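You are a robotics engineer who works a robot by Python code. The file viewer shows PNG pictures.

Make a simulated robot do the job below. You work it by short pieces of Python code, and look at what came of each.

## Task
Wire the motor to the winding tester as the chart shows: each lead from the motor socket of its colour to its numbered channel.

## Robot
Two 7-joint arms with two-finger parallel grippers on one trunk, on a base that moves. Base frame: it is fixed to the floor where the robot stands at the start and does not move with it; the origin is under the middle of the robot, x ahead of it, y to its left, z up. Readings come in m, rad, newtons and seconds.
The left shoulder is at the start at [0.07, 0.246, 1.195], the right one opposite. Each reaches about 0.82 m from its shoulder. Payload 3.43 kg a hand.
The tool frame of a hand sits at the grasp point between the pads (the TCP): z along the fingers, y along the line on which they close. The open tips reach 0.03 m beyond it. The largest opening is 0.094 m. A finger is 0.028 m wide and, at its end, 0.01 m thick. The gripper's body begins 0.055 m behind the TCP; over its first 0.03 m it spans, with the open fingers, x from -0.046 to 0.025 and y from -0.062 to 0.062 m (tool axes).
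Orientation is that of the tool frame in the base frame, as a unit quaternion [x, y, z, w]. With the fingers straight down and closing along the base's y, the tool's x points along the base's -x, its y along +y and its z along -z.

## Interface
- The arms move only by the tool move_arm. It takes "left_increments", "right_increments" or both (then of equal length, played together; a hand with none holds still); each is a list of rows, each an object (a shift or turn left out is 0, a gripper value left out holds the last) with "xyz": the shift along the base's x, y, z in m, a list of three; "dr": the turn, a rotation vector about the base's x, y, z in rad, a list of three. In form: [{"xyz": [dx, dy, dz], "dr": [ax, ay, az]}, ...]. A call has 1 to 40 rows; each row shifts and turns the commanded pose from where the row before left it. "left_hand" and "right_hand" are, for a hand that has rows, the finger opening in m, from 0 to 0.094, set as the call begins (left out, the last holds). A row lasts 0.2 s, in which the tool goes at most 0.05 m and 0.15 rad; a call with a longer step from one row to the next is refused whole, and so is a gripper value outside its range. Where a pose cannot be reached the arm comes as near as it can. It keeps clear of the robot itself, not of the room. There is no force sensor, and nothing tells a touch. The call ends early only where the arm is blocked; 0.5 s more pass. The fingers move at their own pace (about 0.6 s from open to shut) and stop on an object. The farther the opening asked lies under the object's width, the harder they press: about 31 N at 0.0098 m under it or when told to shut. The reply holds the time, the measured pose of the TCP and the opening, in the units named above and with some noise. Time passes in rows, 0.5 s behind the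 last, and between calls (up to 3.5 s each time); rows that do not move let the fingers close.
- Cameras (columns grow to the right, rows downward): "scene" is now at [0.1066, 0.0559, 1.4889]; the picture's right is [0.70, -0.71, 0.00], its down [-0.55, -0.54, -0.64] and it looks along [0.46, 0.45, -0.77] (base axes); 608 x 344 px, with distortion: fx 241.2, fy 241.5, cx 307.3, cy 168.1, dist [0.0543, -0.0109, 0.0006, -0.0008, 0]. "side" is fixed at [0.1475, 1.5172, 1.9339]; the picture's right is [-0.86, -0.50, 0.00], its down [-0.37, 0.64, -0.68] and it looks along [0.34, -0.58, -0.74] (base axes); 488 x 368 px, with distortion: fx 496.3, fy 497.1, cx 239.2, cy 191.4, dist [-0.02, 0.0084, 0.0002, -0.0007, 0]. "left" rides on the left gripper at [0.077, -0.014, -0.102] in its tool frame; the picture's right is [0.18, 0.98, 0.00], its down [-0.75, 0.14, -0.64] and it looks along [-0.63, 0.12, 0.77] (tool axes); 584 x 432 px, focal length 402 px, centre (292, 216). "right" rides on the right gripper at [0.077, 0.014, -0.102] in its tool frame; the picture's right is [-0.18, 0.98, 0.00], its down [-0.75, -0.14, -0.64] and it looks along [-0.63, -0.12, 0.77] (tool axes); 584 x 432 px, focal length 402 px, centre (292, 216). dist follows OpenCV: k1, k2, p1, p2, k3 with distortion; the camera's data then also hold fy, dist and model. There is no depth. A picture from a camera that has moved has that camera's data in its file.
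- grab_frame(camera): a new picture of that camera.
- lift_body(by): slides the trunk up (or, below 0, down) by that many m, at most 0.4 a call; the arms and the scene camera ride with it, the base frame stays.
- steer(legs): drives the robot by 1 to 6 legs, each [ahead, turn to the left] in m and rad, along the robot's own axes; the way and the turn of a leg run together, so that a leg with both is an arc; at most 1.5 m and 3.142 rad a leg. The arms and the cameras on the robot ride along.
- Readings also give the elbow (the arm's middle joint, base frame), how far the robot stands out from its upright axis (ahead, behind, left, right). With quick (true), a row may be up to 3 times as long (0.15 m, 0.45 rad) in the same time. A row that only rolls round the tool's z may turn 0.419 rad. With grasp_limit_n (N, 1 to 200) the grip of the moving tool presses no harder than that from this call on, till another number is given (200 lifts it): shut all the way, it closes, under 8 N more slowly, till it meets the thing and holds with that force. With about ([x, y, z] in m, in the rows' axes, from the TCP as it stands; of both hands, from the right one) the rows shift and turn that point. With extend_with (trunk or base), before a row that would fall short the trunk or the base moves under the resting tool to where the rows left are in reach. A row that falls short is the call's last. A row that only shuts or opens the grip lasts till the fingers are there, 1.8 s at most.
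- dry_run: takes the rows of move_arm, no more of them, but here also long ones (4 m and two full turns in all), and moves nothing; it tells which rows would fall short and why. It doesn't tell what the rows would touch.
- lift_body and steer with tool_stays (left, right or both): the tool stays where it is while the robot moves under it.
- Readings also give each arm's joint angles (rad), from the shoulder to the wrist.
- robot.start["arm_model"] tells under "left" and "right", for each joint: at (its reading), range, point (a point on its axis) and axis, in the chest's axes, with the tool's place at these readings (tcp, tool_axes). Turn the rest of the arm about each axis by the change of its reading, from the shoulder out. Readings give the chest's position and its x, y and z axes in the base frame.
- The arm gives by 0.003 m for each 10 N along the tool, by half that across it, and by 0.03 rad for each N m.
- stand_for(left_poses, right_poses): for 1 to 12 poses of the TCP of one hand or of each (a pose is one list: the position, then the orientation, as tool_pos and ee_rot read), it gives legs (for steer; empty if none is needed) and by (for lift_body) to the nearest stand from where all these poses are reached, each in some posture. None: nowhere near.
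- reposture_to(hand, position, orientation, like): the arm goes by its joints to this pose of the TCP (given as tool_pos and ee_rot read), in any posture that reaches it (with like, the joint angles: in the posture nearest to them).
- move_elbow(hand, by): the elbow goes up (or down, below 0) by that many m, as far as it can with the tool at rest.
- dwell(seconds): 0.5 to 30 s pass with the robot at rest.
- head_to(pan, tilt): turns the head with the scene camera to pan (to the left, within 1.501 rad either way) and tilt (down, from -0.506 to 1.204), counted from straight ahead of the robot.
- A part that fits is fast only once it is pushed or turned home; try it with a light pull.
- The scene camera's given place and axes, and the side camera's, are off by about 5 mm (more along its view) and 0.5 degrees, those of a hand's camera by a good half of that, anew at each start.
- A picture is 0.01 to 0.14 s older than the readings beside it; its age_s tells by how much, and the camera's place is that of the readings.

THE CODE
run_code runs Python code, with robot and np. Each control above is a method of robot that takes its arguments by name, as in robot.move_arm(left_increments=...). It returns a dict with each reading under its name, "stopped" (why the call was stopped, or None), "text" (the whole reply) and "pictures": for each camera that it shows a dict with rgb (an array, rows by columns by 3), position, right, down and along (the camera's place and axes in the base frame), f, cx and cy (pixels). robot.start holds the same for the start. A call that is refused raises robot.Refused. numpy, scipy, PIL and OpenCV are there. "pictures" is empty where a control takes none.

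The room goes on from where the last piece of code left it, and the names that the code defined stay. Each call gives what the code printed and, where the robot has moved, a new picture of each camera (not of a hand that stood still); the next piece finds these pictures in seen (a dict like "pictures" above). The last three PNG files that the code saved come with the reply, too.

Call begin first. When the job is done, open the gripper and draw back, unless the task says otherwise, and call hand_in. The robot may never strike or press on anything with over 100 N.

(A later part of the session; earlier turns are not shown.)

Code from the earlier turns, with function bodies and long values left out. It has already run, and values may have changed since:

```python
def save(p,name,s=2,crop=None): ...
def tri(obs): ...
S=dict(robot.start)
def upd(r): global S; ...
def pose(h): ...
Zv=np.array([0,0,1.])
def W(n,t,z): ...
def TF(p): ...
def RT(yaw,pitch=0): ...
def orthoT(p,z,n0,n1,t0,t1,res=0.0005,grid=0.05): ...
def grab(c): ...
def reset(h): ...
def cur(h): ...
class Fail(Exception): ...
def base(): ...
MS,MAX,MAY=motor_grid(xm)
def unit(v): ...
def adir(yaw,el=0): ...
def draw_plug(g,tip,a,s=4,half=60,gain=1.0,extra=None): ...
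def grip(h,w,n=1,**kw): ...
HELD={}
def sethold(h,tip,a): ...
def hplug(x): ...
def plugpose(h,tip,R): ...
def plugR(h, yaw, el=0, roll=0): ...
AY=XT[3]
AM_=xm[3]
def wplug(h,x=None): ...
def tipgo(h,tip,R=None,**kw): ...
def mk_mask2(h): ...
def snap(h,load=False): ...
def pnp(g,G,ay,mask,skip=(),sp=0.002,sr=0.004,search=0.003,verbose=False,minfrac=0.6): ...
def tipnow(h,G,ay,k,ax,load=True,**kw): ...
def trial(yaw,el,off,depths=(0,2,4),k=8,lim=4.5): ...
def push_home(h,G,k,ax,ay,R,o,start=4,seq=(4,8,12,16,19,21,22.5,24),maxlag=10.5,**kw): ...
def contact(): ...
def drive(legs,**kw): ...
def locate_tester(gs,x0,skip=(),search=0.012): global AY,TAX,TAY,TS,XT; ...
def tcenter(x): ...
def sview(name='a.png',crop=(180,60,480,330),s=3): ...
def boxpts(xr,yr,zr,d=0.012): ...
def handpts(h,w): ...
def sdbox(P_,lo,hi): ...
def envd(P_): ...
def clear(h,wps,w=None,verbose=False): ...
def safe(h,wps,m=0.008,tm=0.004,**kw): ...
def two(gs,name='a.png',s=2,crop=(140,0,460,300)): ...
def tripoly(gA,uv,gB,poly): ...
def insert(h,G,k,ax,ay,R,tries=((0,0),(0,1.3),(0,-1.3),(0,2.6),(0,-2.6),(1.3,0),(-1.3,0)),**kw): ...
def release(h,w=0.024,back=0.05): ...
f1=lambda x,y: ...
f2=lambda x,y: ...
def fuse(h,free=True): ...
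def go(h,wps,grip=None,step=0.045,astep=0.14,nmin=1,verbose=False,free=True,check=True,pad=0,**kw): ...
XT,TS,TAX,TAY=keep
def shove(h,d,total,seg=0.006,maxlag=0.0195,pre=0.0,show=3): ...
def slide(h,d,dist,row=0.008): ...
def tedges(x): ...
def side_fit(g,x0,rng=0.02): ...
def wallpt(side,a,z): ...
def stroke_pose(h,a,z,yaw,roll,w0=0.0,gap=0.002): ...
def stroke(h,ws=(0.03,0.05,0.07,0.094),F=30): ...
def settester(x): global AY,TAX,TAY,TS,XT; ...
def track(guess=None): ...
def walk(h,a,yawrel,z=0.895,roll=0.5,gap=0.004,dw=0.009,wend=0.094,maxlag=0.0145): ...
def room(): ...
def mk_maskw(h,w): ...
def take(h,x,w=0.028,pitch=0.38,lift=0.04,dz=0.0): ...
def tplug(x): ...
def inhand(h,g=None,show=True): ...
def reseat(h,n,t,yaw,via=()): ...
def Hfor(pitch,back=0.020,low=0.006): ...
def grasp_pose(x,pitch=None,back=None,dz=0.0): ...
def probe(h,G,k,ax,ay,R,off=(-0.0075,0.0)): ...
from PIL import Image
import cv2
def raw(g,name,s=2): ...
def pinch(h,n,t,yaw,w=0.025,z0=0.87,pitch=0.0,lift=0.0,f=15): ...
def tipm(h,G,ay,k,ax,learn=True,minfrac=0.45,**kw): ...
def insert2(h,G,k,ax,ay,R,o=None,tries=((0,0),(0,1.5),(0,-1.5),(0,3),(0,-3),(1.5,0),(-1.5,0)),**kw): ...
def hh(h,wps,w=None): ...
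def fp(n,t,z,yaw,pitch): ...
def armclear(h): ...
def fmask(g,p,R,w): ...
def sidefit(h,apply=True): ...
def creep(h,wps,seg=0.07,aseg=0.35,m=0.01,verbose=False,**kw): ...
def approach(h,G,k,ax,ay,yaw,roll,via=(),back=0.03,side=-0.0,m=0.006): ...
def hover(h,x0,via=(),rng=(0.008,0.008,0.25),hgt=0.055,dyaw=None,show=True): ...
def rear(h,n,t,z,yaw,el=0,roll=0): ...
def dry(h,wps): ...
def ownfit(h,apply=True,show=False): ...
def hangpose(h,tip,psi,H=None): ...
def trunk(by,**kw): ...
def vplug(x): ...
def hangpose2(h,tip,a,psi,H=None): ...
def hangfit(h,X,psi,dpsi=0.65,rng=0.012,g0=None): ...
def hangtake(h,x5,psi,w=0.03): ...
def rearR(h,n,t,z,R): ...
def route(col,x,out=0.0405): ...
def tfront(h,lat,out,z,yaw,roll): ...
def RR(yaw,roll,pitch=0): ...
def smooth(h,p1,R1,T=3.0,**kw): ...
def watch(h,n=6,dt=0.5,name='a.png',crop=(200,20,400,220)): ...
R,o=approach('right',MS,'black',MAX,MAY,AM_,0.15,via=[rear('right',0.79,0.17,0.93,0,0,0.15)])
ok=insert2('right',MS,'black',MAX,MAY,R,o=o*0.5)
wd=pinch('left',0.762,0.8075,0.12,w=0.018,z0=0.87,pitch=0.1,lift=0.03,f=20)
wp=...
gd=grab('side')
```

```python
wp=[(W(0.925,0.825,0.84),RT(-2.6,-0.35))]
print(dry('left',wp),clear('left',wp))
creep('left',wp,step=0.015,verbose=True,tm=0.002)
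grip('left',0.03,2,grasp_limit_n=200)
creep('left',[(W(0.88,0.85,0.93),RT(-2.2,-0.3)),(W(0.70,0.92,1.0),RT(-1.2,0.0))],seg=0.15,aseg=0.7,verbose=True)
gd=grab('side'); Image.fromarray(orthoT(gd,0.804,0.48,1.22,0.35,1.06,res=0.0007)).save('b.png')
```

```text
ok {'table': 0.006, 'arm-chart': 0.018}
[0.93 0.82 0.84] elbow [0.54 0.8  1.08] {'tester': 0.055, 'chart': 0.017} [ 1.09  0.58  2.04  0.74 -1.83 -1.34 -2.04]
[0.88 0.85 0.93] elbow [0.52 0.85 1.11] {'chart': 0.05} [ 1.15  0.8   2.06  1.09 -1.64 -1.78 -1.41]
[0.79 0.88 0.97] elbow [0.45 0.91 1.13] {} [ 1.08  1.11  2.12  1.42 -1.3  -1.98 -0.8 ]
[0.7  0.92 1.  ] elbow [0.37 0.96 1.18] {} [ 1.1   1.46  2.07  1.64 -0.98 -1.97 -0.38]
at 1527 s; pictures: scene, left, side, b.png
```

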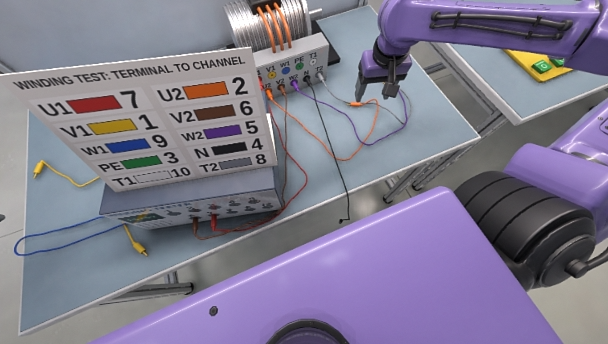

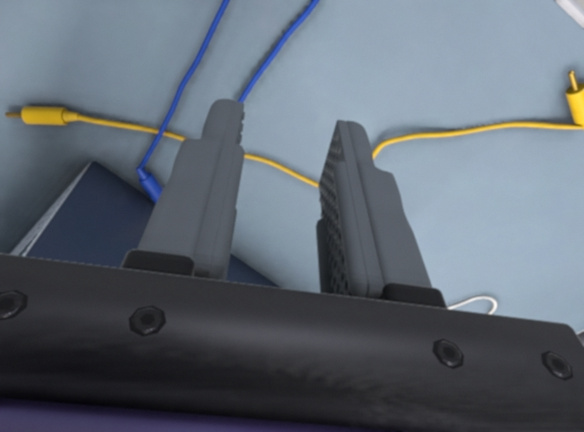

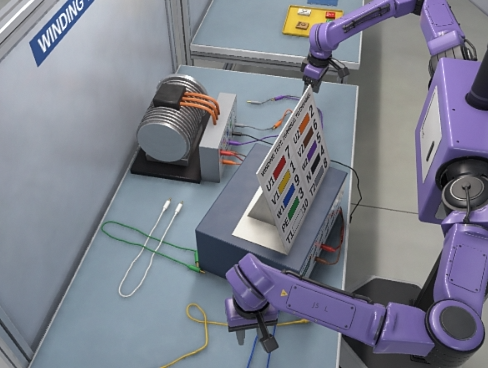

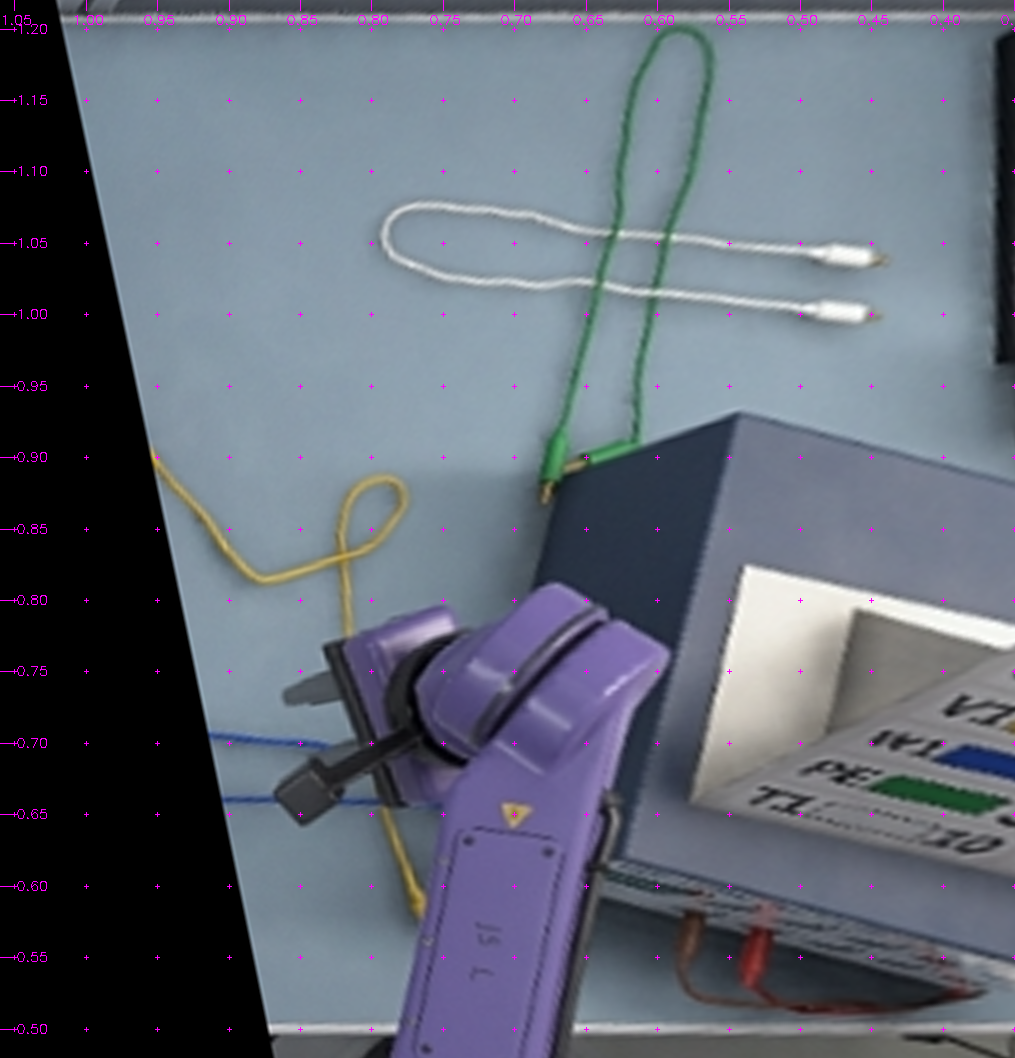

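```python
r=upd(robot.move_elbow(hand='left',by=0.06)); reset('left'); print(TF(np.array(S['left_elbow'])),S['left_joint angles'])
creep('left',[(W(0.66,0.86,0.89),RT(-1.57,0.0))],seg=0.15,verbose=True,grip=0.04); go('left',[(None,None)],pad=2)
gL=snap('left'); Image.fromarray(orthoT(gL,0.803,0.58,0.76,0.70,0.92,res=0.00025,grid=0.02)).save('a.png')
```

```text
[0.3657 0.9494 1.2311] [2.496, 1.389, 0.527, 1.642, -0.904, -1.726, -0.499]
[0.68 0.89 0.94] elbow [0.36 0.96 1.21] {} [ 2.44  1.46  0.49  1.78 -1.06 -1.59 -0.63]
[0.66 0.86 0.89] elbow [0.36 0.95 1.21] {} [ 2.33  1.44  0.44  1.88 -1.2  -1.39 -0.77]
at 1532 s; pictures: scene, left, side, a.png
```

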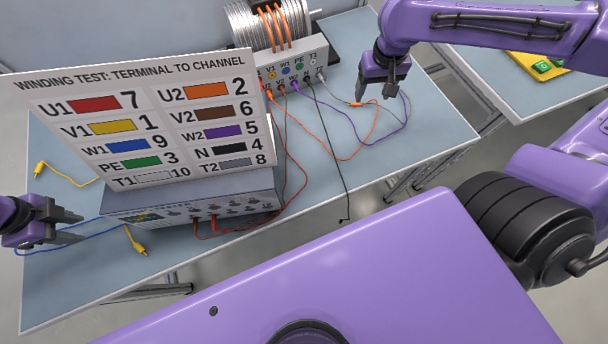

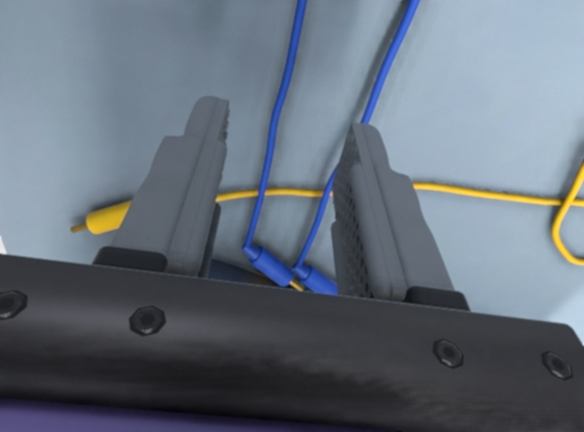

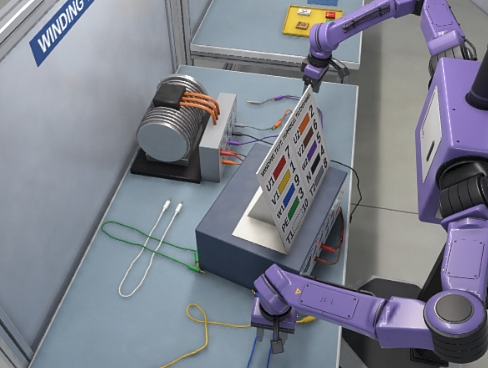

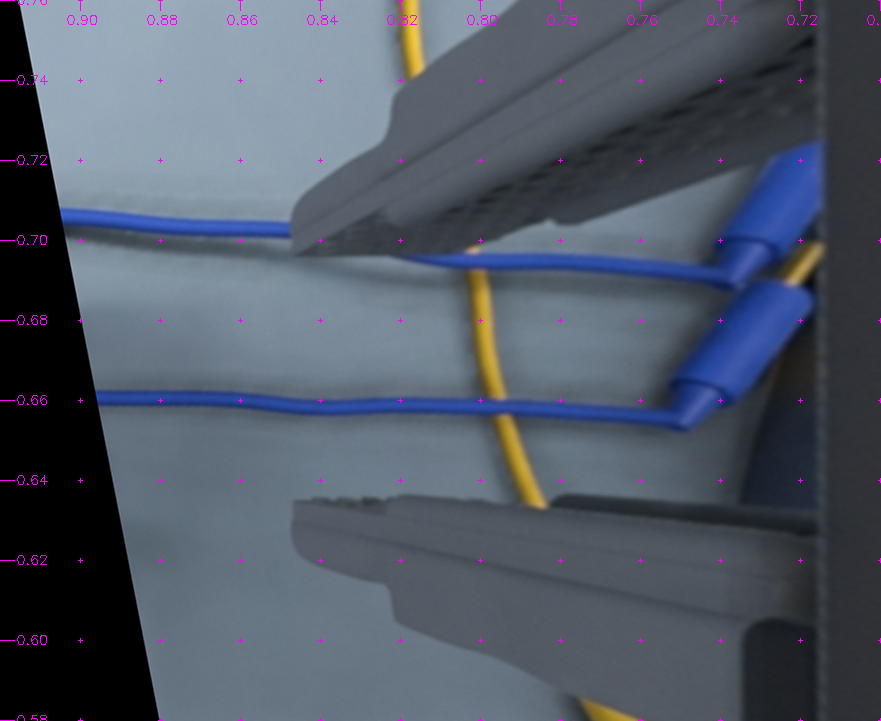

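```python
wd=pinch('left',0.6595,0.832,-1.57,w=0.02,z0=0.86,lift=0.03,f=25)
if wd>0.0015:
    creep('left',[(W(0.67,0.86,1.0),RR(-1.57,0.2)),(W(0.71,0.83,1.25),RR(-1.57,0.7)),(W(0.73,0.79,1.38),RR(-1.57,1.0))],seg=0.2,aseg=0.6,step=0.025,astep=0.08,verbose=True)
    safe('left',[(W(0.73,0.79,1.47),RR(-1.57,1.05))],step=0.008,pad=5); print(S['left_grip_width'])
```

```text
pinch width 0.0028
[0.67 0.86 1.  ] elbow [0.32 0.96 1.15] {} [ 2.6   1.74  0.6   2.04 -1.18 -1.8  -0.63]
[0.69 0.85 1.12] elbow [0.32 0.96 1.17] {} [ 2.65  1.69  0.87  2.09 -1.08 -1.87 -0.54]
[0.71 0.83 1.25] elbow [0.34 0.96 1.21] {} [ 2.77  1.55  1.    2.02 -1.04 -1.81 -0.52]
[0.73 0.79 1.38] elbow [0.36 0.94 1.27] {} [ 2.66  1.34  1.29  1.91 -1.13 -1.66 -0.49]
0.0028
at 1548 s; pictures: scene, left, side
```

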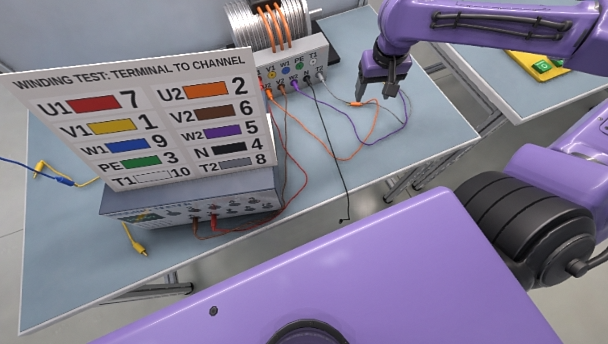

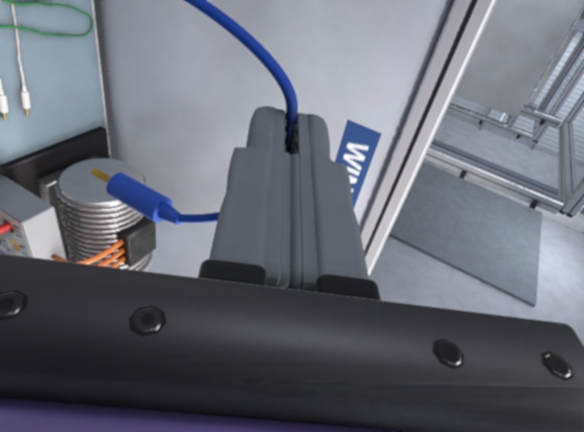

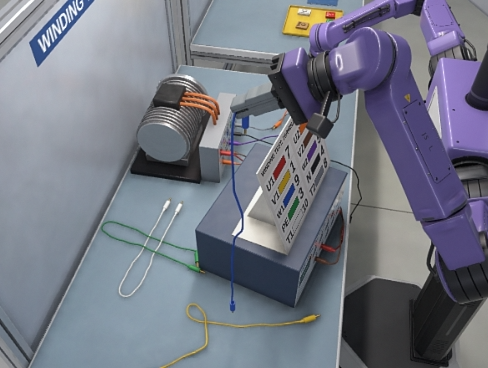

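```python
def carry_over():
    smooth('left',W(0.74,0.84,1.47),RR(-1.57,1.05),2.8)
    b,hd,_=base(); drive([[-0.048-b[0],0]])
    safe('right',[(W(0.36,0.05,0.88),RT(-0.8,0.0))],grip=0.06)
    smooth('left',W(0.39,0.40,1.38),RR(-2.25,1.1),5.6)
    X=W(0.432,0.41,0.805); p,R=hangpose('right',X,-2.0); d=-adir(-2.0)
    safe('right',[(W(0.35,0.15,0.86),RT(-1.6,-0.5)),(p-0.085*d+0.05*Zv,R)],pad=3)
    upd(robot.dwell(seconds=30)); print(S['left_grip_width'])
    return watch('right',n=4,crop=(140,0,440,300))
gs_=carry_over()
```

```text
base (array([-0.0479,  0.4254]), np.float64(-0.008949501454640019), np.float64(1.1935))
0.0028
at 1599 s; pictures: scene, right, left, side, a.png
```

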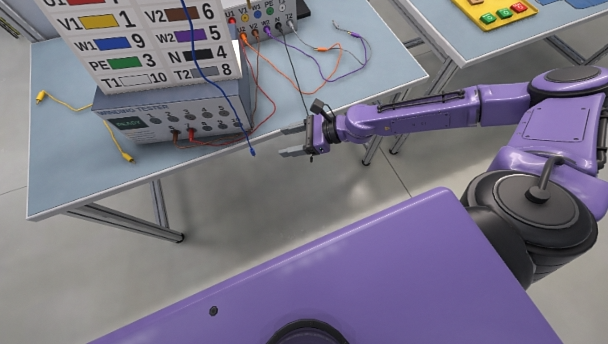

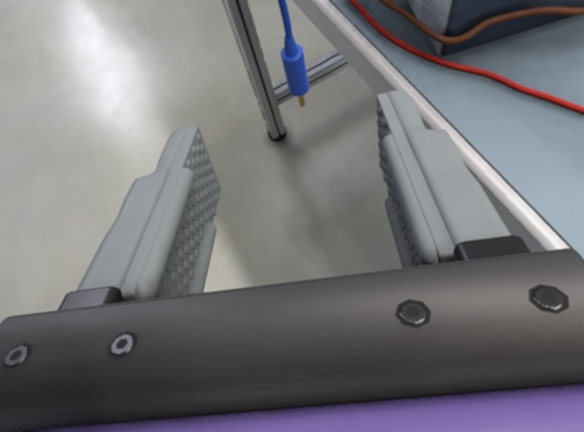

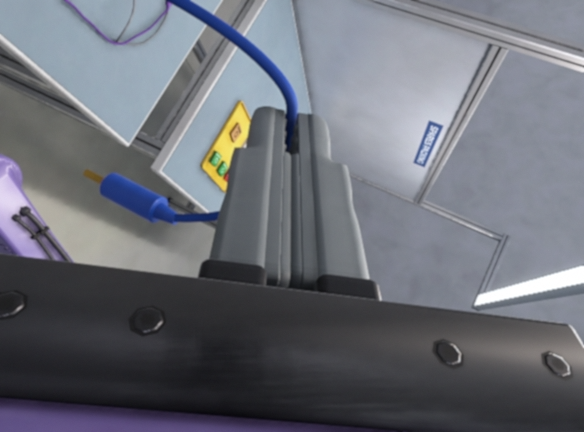

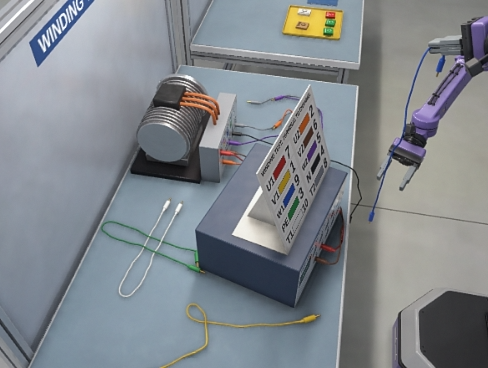

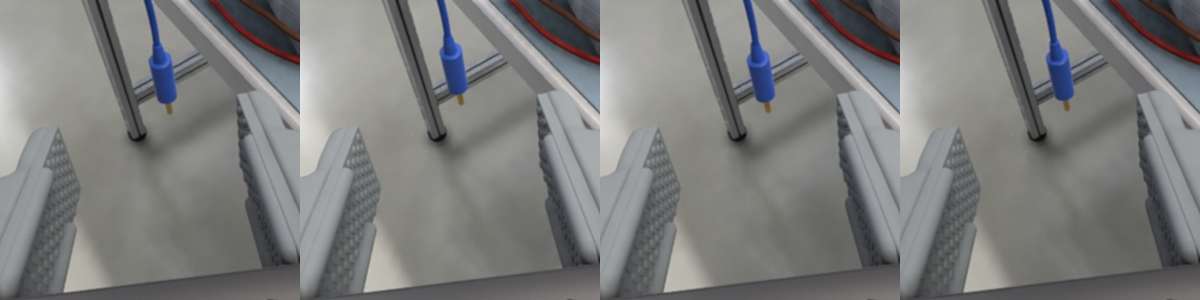

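```python
def settle(h,maxn=4,dt=20):
    for i in range(maxn):
        gs=[]
        for j in range(3): gs.append(snap(h)); upd(robot.dwell(seconds=0.5))
        f=[cv2.GaussianBlur(g['rgb'].astype(np.float32),(0,0),1.0)[10:230,200:380] for g in gs]; f=[a/a.mean() for a in f]
        dv=max(np.sort(np.abs(f[k]-f[k+1]).max(2).ravel())[-40] for k in(0,1)); print(' motion %.3f'%dv)
        if dv<0.07: break
        upd(robot.dwell(seconds=dt))
    return gs[-1]
upd(robot.dwell(seconds=20)); g0=settle('right')
X,e=tri([(seen['side'],370.5,222),(seen['scene'],254,157),(g0,305,109)]); print(TF(X),e)
PSI=-2.0; x5=hangfit('right',X,PSI,dpsi=-0.6,rng=0.010,g0=g0)
```

```text
motion 0.066
[0.4337 0.4141 0.8006] [0.0029, 0.0047, 0.0028]
[0.4373 0.4151 0.8284] 7.83 [0.4373 0.4151 0.8283] 7.22 [0.4373 0.415  0.8281 0.005  0.0037] 7.52
at 1625 s; pictures: scene, right, side, a.png
```

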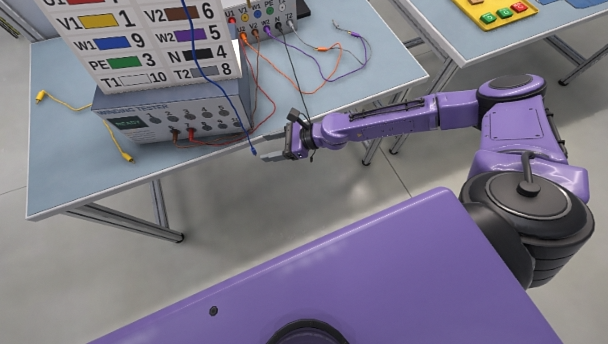

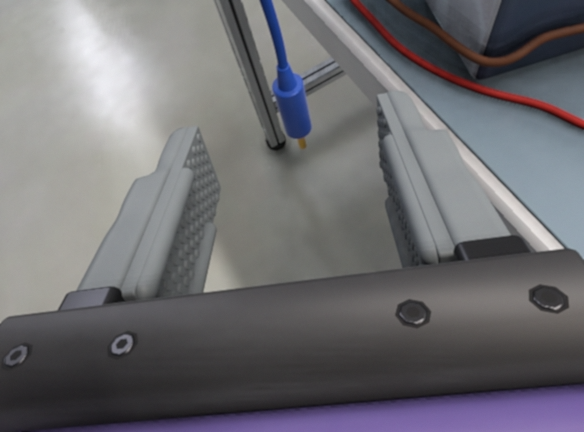

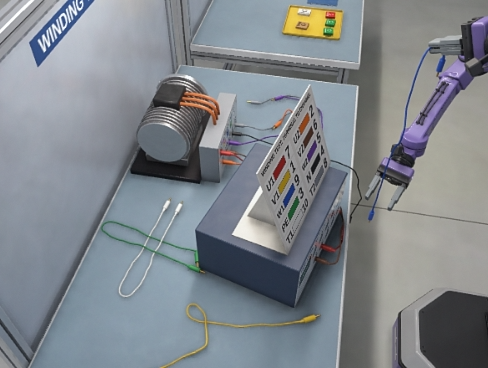

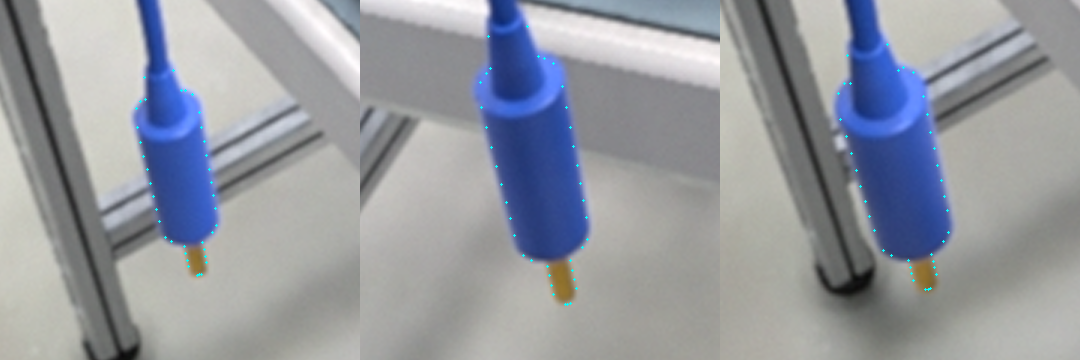

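```python
def handover(x5,PSI=-2.0,tt=0.32):
    ok=hangtake('right',x5,PSI)
    if not ok: raise Fail('no plug')
    creep('left',[(W(0.39,0.62,1.22),RR(-2.2,0.8)),(W(0.38,0.68,0.95),RR(-2.2,0.4))],seg=0.2,step=0.03)
    wp=[rearR('right',0.43,0.35,0.92,RT(-1.8,-0.5)),rearR('right',0.42,tt,0.96,RT(-1.4,0.2)),rearR('right',0.42,tt,1.04,RT(-0.6,0.44))]
    if hh('right',wp)<0.03: raise Fail('hands')
    safe('right',wp,step=0.03,astep=0.1)
    creep('left',[(W(0.36,0.46,0.68),RR(-2.2,0.4))],seg=0.2,step=0.03)
    grip('left',0.06,3,grasp_limit_n=200); upd(robot.dwell(seconds=1))
    creep('left',[(W(0.33,0.62,0.85),RR(-1.8,0.3)),(W(0.31,0.92,1.03),RT(-0.9,0.0))],seg=0.2,aseg=0.6)
    upd(robot.dwell(seconds=6))
    smooth('right',*rear('right',0.55,0.285,1.06,0.0,0,0.15),2.8)
handover(x5)
```

```text
width 0.0116 [-0.0304  0.0409  0.4396  0.      0.    ]
at 1662 s; pictures: scene, right, left, side, a.png
```

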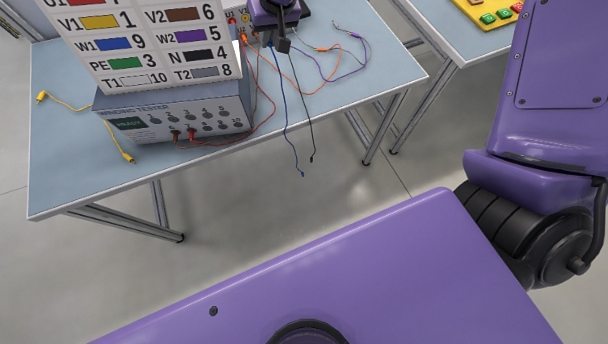

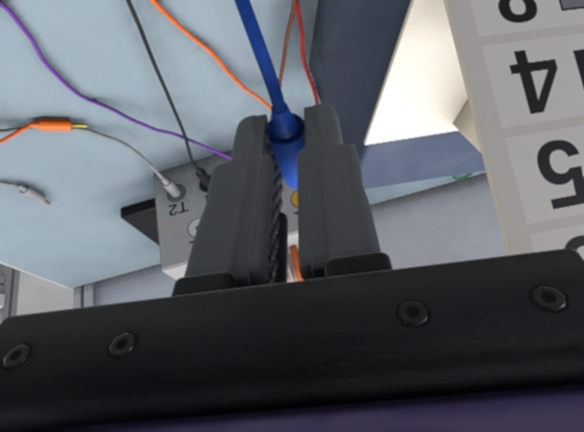

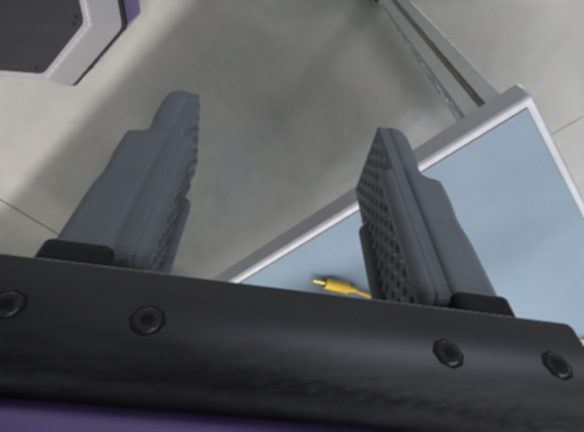

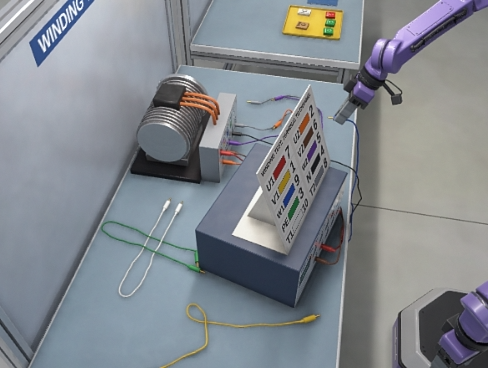

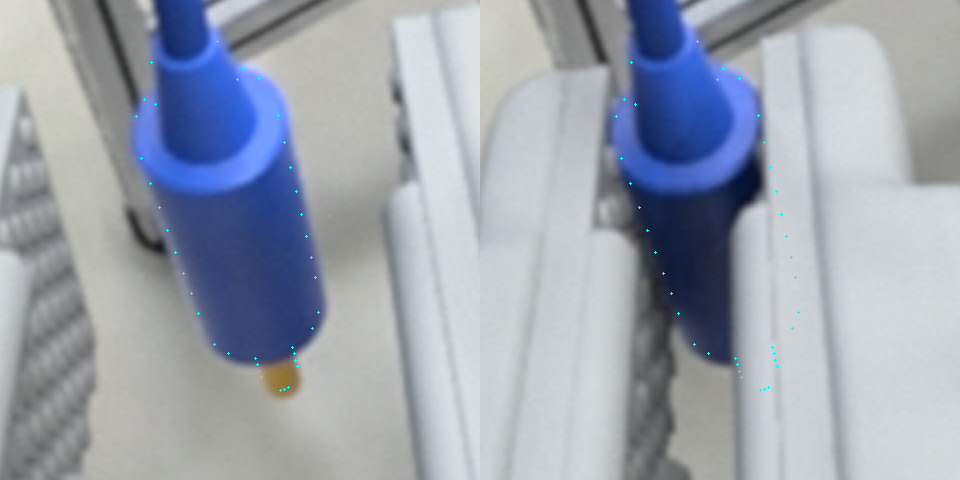

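```python
def to_motor(col,roll,tt=0.24):
    drive([[0.10,0]],tool_stays='right')
    safe('right',[rear('right',0.60,tt,1.04,0.0,0,0.15)],step=0.015)
    b,hd,_=base(); drive([[0.232-b[0],0]]); print(armclear('right'),armclear('left'),TF(pose('right')[0]))
    t=TF(MS[col])
    return approach('right',MS,col,MAX,MAY,AM_,roll,via=[rear('right',0.80,t[1],t[2]+0.05,0,0,roll)])
R,o=to_motor('blue',0.3)
ok=insert2('right',MS,'blue',MAX,MAY,R,o=o*0.5)
if ok:
    release('right'); safe('right',[(W(0.76,0.14,1.0),RT(0.1,0.2)),(W(0.64,0.06,1.0),RT(0.3,0.0))],grip=0.06,pad=1)
```

```text
base (array([0.0504, 0.4249]), np.float64(-0.00958198229719015), np.float64(1.1933))
base (array([0.2342, 0.4228]), np.float64(-0.008854515052842127), np.float64(1.1925))
{} {} [0.7959 0.2369 1.0644]
clear {'mbox': 0.005, 'motor': 0.028}
pnp ['grey', 'black', 'orange', 'yellow', 'red'] [-0.13  0.39 -0.85] [-0.0012  0.0003 -0.0018] rms 0.05
approach [-31.81  -1.85   0.4 ] 5
 aligned? [-5.18  0.71 -0.72] 6
 try 0 0 [ 5.42  0.32 -1.34] 7
  cmd 9 real [ 7.1   0.3  -1.33] 7 rot [ 0.004  0.004 -0.003] 0.0115
  cmd 13 real [11.5   0.31 -1.38] 7 rot [ 0.004  0.005 -0.003] 0.0115
  cmd 17 real [12.65  0.32 -1.39] 7 rot [ 0.003  0.008 -0.001] 0.0115
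  cmd 20 real [16.29  0.32 -1.4 ] 7 rot [ 0.003  0.009 -0.003] 0.0115
  cmd 22.5 real [17.87  0.31 -1.44] 8 rot [ 0.003  0.01  -0.002] 0.0115
  cmd 24.5 real [17.88  0.32 -1.46] 8 rot [ 0.002  0.011 -0.   ] 0.0115
 relaxed 17.85, light pull: depth [17.85  0.28 -1.31]
 seated blue 17.88
at 1692 s; pictures: scene, right, left, side
```

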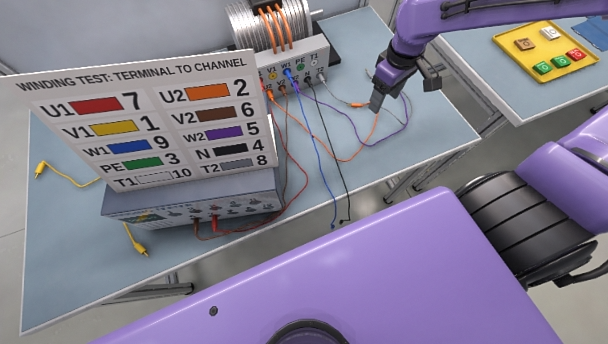

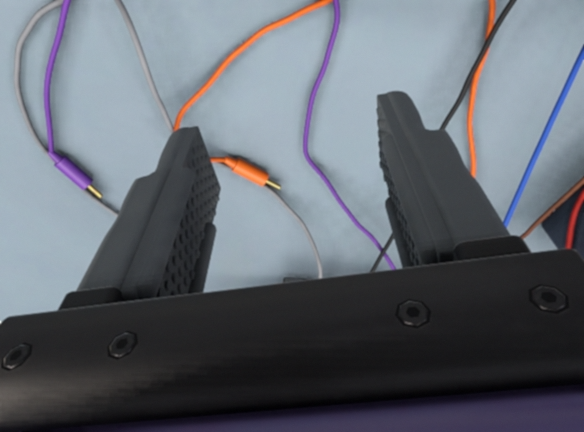

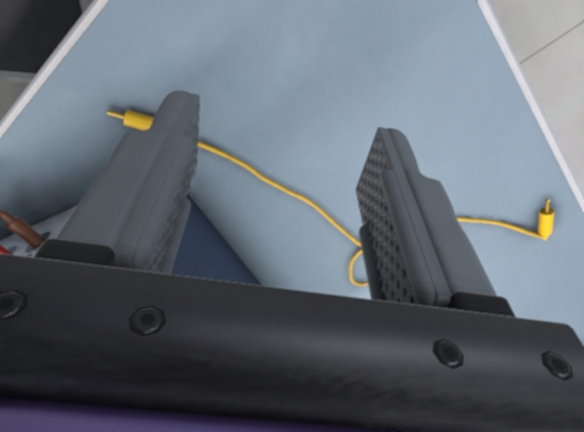

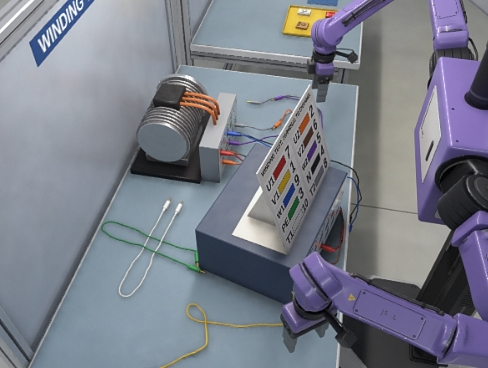

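```python
def goto_n(n,**kw):
    b,hd,_=base(); drive([[n-b[0],0]],**kw)
def edge_prepare():
    goto_n(0.112)
    creep('right',[(W(0.44,0.05,0.90),RT(0.6,0.0)),(W(0.39,0.08,0.80),RT(1.0,0.0)),(W(0.36,0.12,0.72),RT(2.0,0.0))],seg=0.15,aseg=0.6,grip=0.06)
    trunk(1.045-base()[2]); print(TF(pose('left')[0]),armclear('left'))
print(TF(pose('left')[0]))
creep('left',[(W(0.50,0.95,1.08),RT(-0.9,0.0))],seg=0.2)
edge_prepare()
safe('right',[(W(0.35,0.17,0.58),RT(np.pi-0.3,-0.4)),hangpose('right',W(0.40,0.26,0.60),np.pi-0.3)],pad=3)
g0=settle('right'); save(g0,'a.png',1.5)
```

```text
[0.5923 0.9177 1.0306]
base (array([0.1119, 0.4234]), np.float64(-0.007083493635479943), np.float64(1.1931))
trunk 1.0473
[0.375  0.9526 0.9323] {}
 motion 0.146
 motion 0.072
 motion 0.058
at 1752 s; pictures: scene, right, left, side, a.png
```

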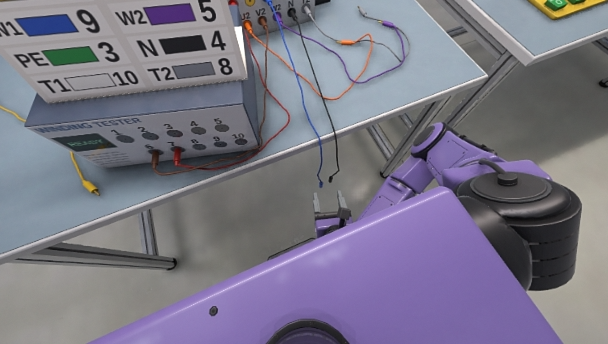

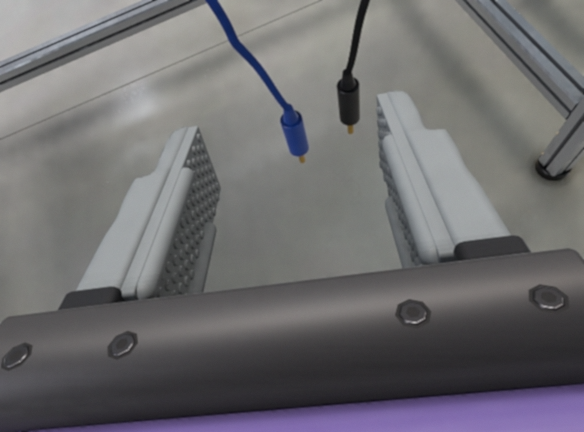

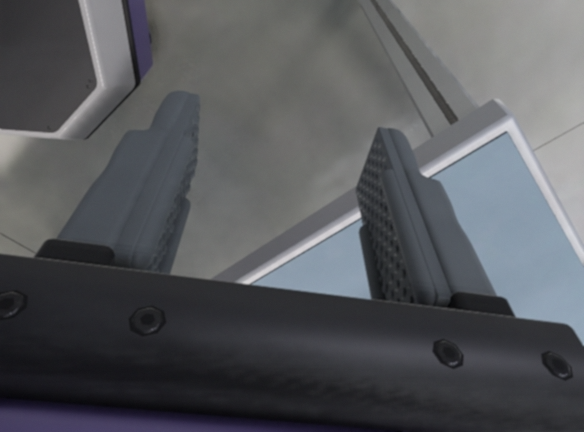

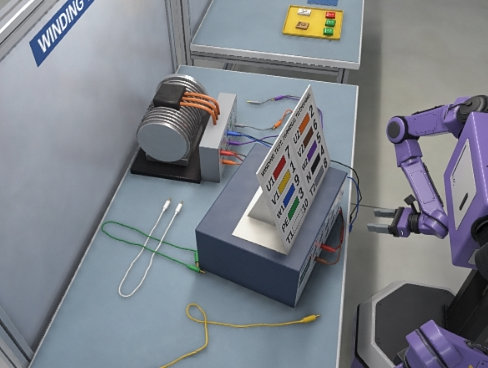

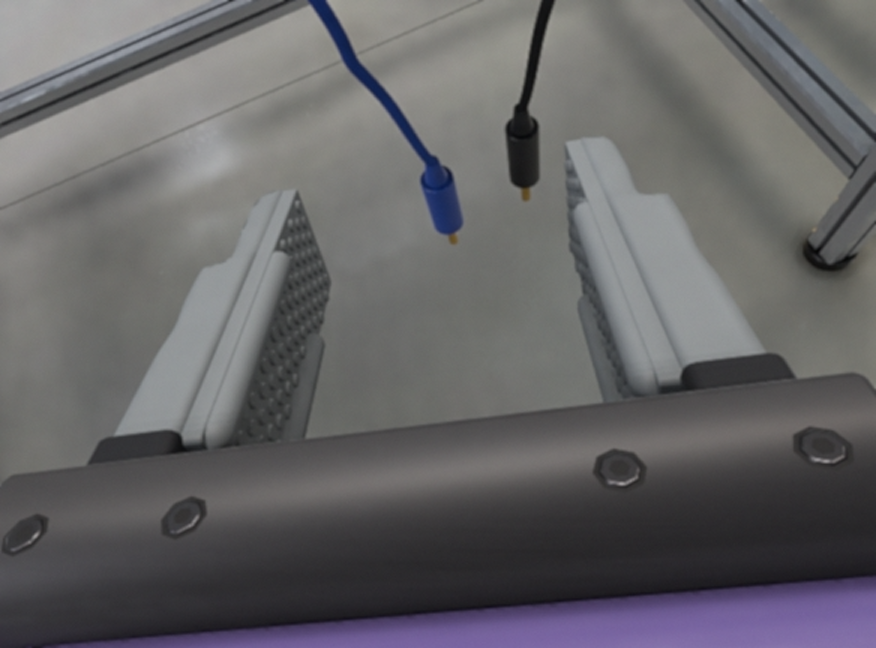

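```python
X,e=tri([(seen['scene'],320,189),(g0,303,163)]); print(TF(X),e)
Xb,e=tri([(seen['scene'],332,183),(g0,351,134)]); print(TF(Xb),e)
PSI=np.pi-0.3
p,R=hangpose('right',X,PSI); safe('right',[(p+0.065*adir(PSI)+0.04*Zv,R)],pad=3); g0=snap('right')
x5=hangfit('right',X,PSI,dpsi=0.6,rng=0.016,g0=g0)
```

```text
[0.4511 0.2503 0.5373] [0.0016, 0.0016]
[0.4512 0.2113 0.5468] [0.0042, 0.0042]
[0.4618 0.2475 0.5554] 8.47 [0.4616 0.2475 0.5556] 8.34 [ 0.4617  0.2475  0.5555 -0.0063 -0.0007] 8.35
at 1756 s; pictures: scene, right, side, a.png
```

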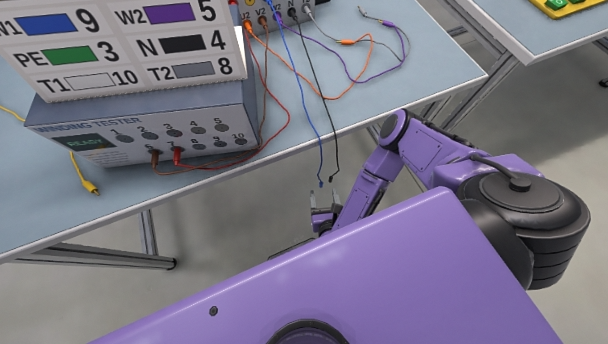

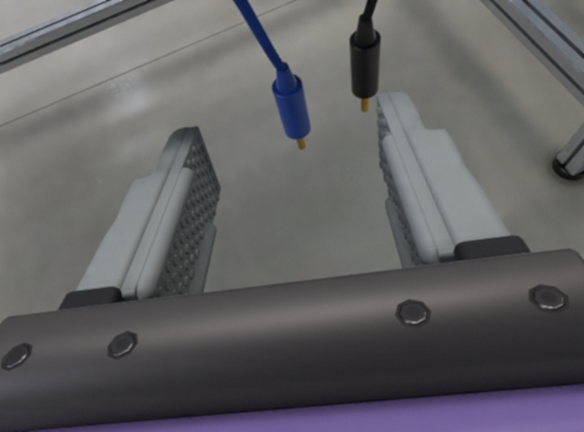

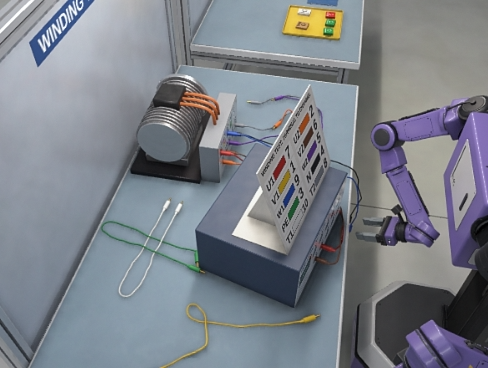

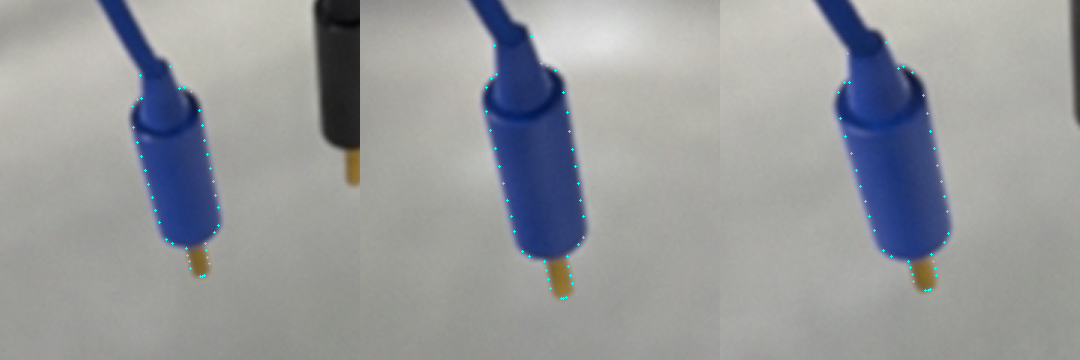

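```python
def edge_up(x5,PSI,tl):
    ok=hangtake('right',x5,PSI,w=0.024)
    if not ok: raise Fail('no plug')
    n,t,z=x5[0],x5[1],x5[2]+0.025
    wp=[rearR('right',n-0.008,t+0.02,z+0.03,RT(PSI,-1.05)),rearR('right',0.44,0.5*(t+tl)+0.02,0.66,RT(2.3,-0.6)),rearR('right',0.43,tl,0.71,RT(1.7,0.0))]
    creep('right',wp,seg=0.1,aseg=0.5,step=0.02); trunk(1.194-base()[2],tool_stays='right')
    creep('right',[rearR('right',0.43,tl,0.79,RT(1.4,0.44)),rearR('right',0.435,tl+0.02,0.86,plugR('right',1.0,0,0.1))],seg=0.1,aseg=0.5,step=0.02)
edge_up(x5,PSI,0.34)
creep('right',[tfront('right',0.03,0.10,0.875,0.4,0.1)],seg=0.1,aseg=0.5,step=0.02)
R,o=approach('right',TS,9,TAX,TAY,AY,0.1,via=[tfront('right',0.046,0.085,0.87,AY,0.1)],back=0.02)
```

```text
width 0.0112 [-0.0306  0.041   0.4401  0.      0.    ]
trunk 1.1927
clear {'tester': 0.004, 'table': 0.035}
pnp [8, 7] [-0.15 -0.01  0.43] [-0.0009  0.0001  0.0006] rms 0.01
approach [-19.76   0.09  -0.2 ] 2
at 1778 s; pictures: scene, right, left, side, a.png
```

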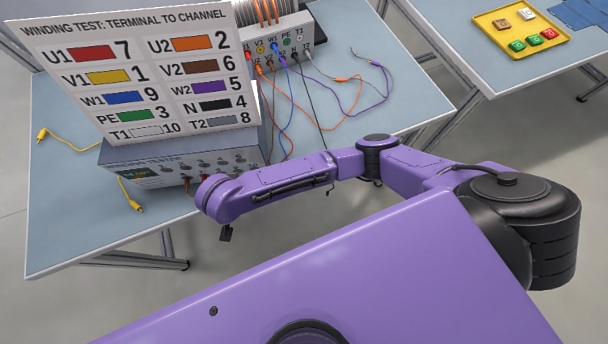

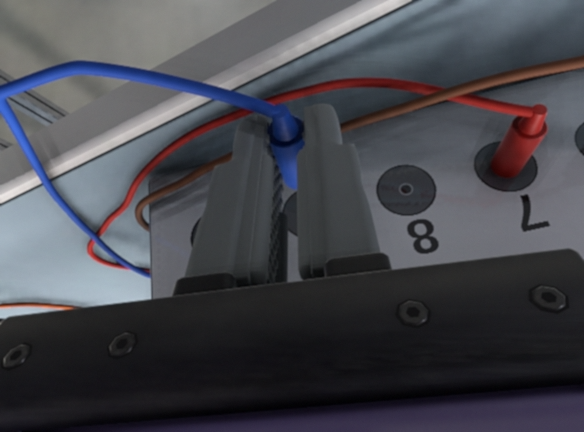

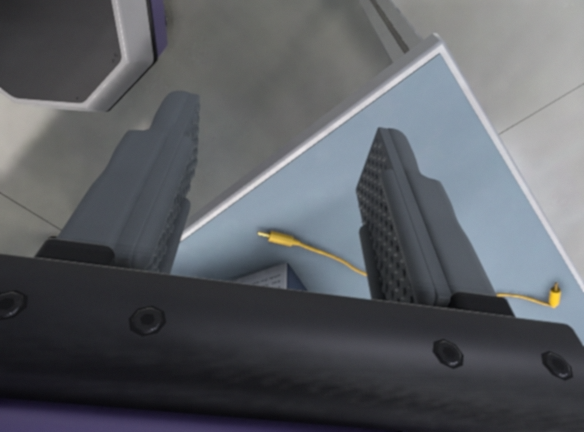

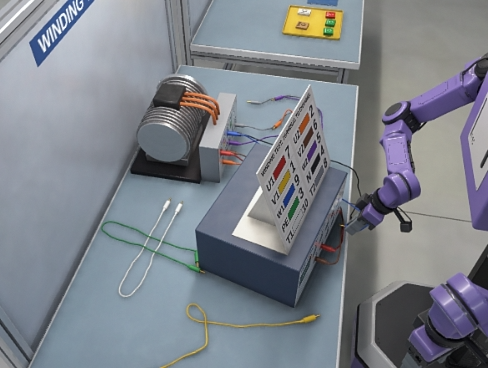

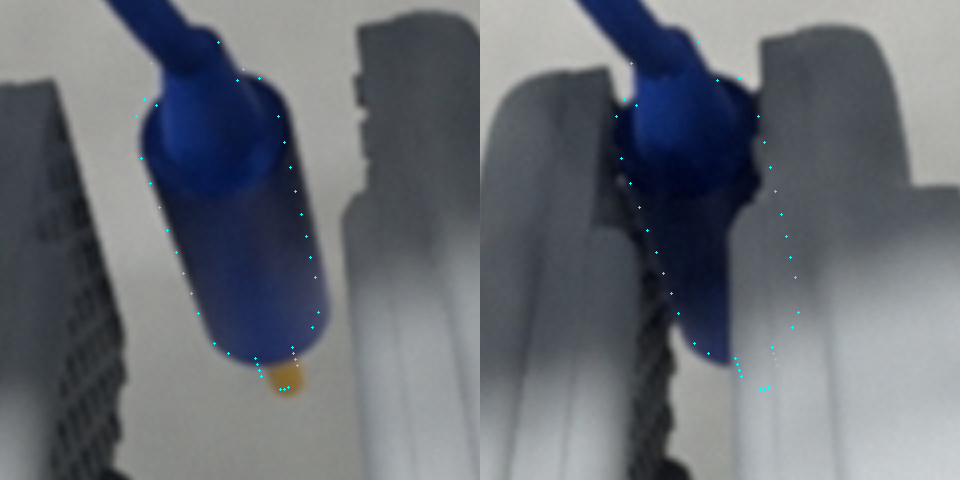

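```python
def shiftH(h,up=0.0,along=0.0):
    t0,a0=hplug(HELD[h]); n0=np.cross([0,1,0],a0); n0*=-np.sign(n0[2]); t_=t0+n0*up+a0*along; HELD[h]=np.array([t_[0],t_[2],HELD[h][2],0,0])
shiftH('right',0.001)
print(armclear('right'),TF(np.array(S['right_elbow'])))
ok=insert2('right',TS,9,TAX,TAY,R,o=o*0.5)
if ok:
    release('right',back=0.06)
    creep('right',[(W(0.43,0.36,0.97),RT(0.0,0.25)),(W(0.53,0.12,1.0),RT(0.1,0.1))],seg=0.15,grip=0.06)
    gs=grab('scene'); save(gs,'a.png',4,crop=(100,20,420,240))
```

```text
{} [0.3796 0.1618 0.9847]
 aligned? [-5.13  0.6   0.09] 2
 try 0 0 [ 4.41 -0.12  0.21] 2
  cmd 9 real [ 6.43 -0.11  0.17] 2 rot [0.006 0.005 0.002] 0.011
  cmd 13 real [11.    0.07 -0.09] 3 rot [0.006 0.006 0.003] 0.011
  cmd 17 real [12.39  0.09 -0.11] 3 rot [0.006 0.009 0.004] 0.011
  cmd 20 real [13.37  0.12 -0.13] 3 rot [0.007 0.011 0.005] 0.011
  cmd 22.5 real [17.19  0.14 -0.19] 3 rot [0.007 0.01  0.004] 0.011
  cmd 24.5 real [17.21  0.15 -0.21] 3 rot [0.007 0.012 0.005] 0.011
 relaxed 17.22, light pull: depth [17.21  0.1  -0.13]
 seated 9 17.21
at 1791 s; pictures: scene, right, side, a.png
```

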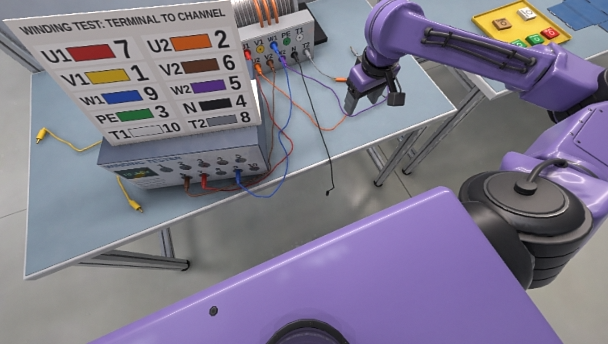

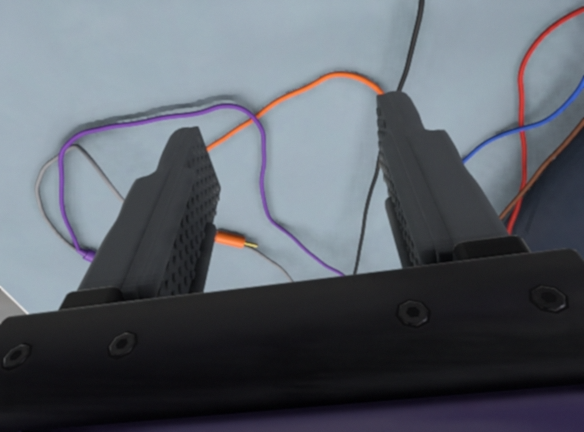

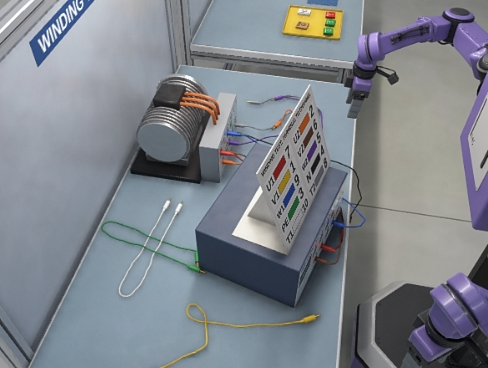

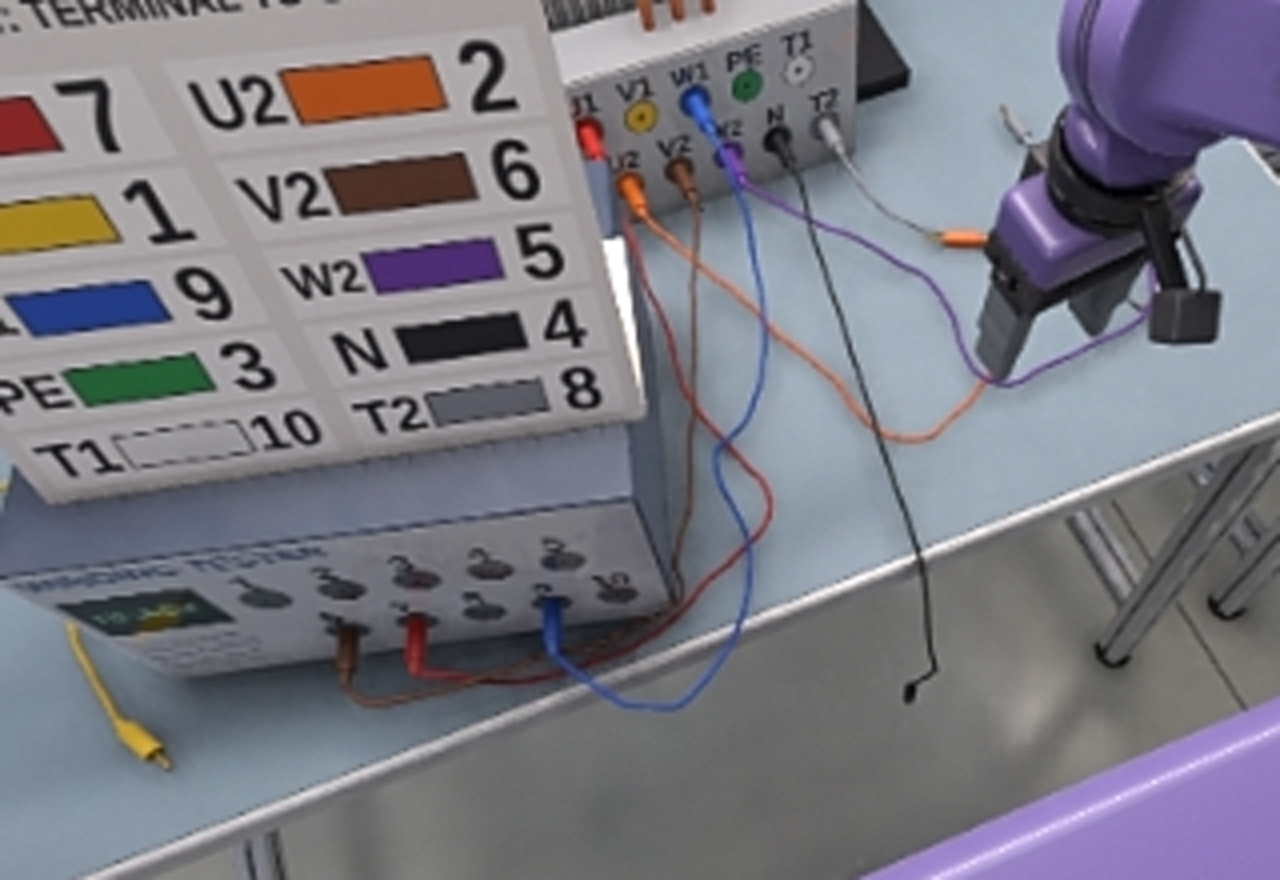

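```python
safe('right',[(W(0.53,0.08,1.08),RT(0.1,0.1))])
r=upd(robot.move_elbow(hand='left',by=0.05)); reset('left'); print(TF(np.array(S['left_elbow'])),S['left_joint angles'])
goto_n(0.27); trunk(-0.07)
pk=fp(1.052,0.792,0.8006,0.0,0.72); wp=[(W(0.80,0.90,0.97),RT(-0.3,0.4)),(pk[0]+W(-0.02,0,0.06),pk[1]),pk]
print(dry('left',wp),clear('left',wp,0.03))
creep('left',wp[:2],seg=0.12,aseg=0.5,grip=0.05,verbose=True); go('left',[(None,None)],pad=2)
gL=snap('left'); Image.fromarray(orthoT(gL,0.8024,0.96,1.16,0.66,0.90,res=0.00025,grid=0.02)).save('a.png')
```

```text
[0.0454 0.9275 1.211 ] [1.541, 2.168, 1.819, 2.157, -0.672, -2.175, -0.126]
base (array([0.2711, 0.4221]), np.float64(-0.007810866811219175), np.float64(1.199))
trunk 1.1281
ok {'table': 0.0, 'arm-chart': 0.017}
[0.62 0.93 1.  ] elbow [0.27 0.95 1.14] {} [ 1.56  1.94  1.75  2.02 -0.81 -1.95  0.04]
[0.71 0.92 0.98] elbow [0.33 0.96 1.13] {} [ 1.57  1.72  1.68  1.87 -0.95 -1.7   0.18]
[0.8  0.9  0.97] elbow [0.4  0.96 1.13] {} [ 1.57  1.5   1.62  1.68 -1.1  -1.45  0.3 ]
[0.87 0.86 0.94] elbow [0.45 0.94 1.12] {} [ 1.53  1.3   1.57  1.55 -1.3  -1.21  0.41]
[0.95 0.83 0.92] elbow [0.51 0.9  1.11] {} [ 1.45  1.06  1.58  1.34 -1.5  -1.01  0.53]
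[1.02 0.79 0.89] elbow [0.57 0.84 1.09] {'chart': 0.044} [ 1.38  0.76  1.59  1.   -1.66 -0.83  0.61]
at 1807 s; pictures: scene, right, left, side, a.png
```

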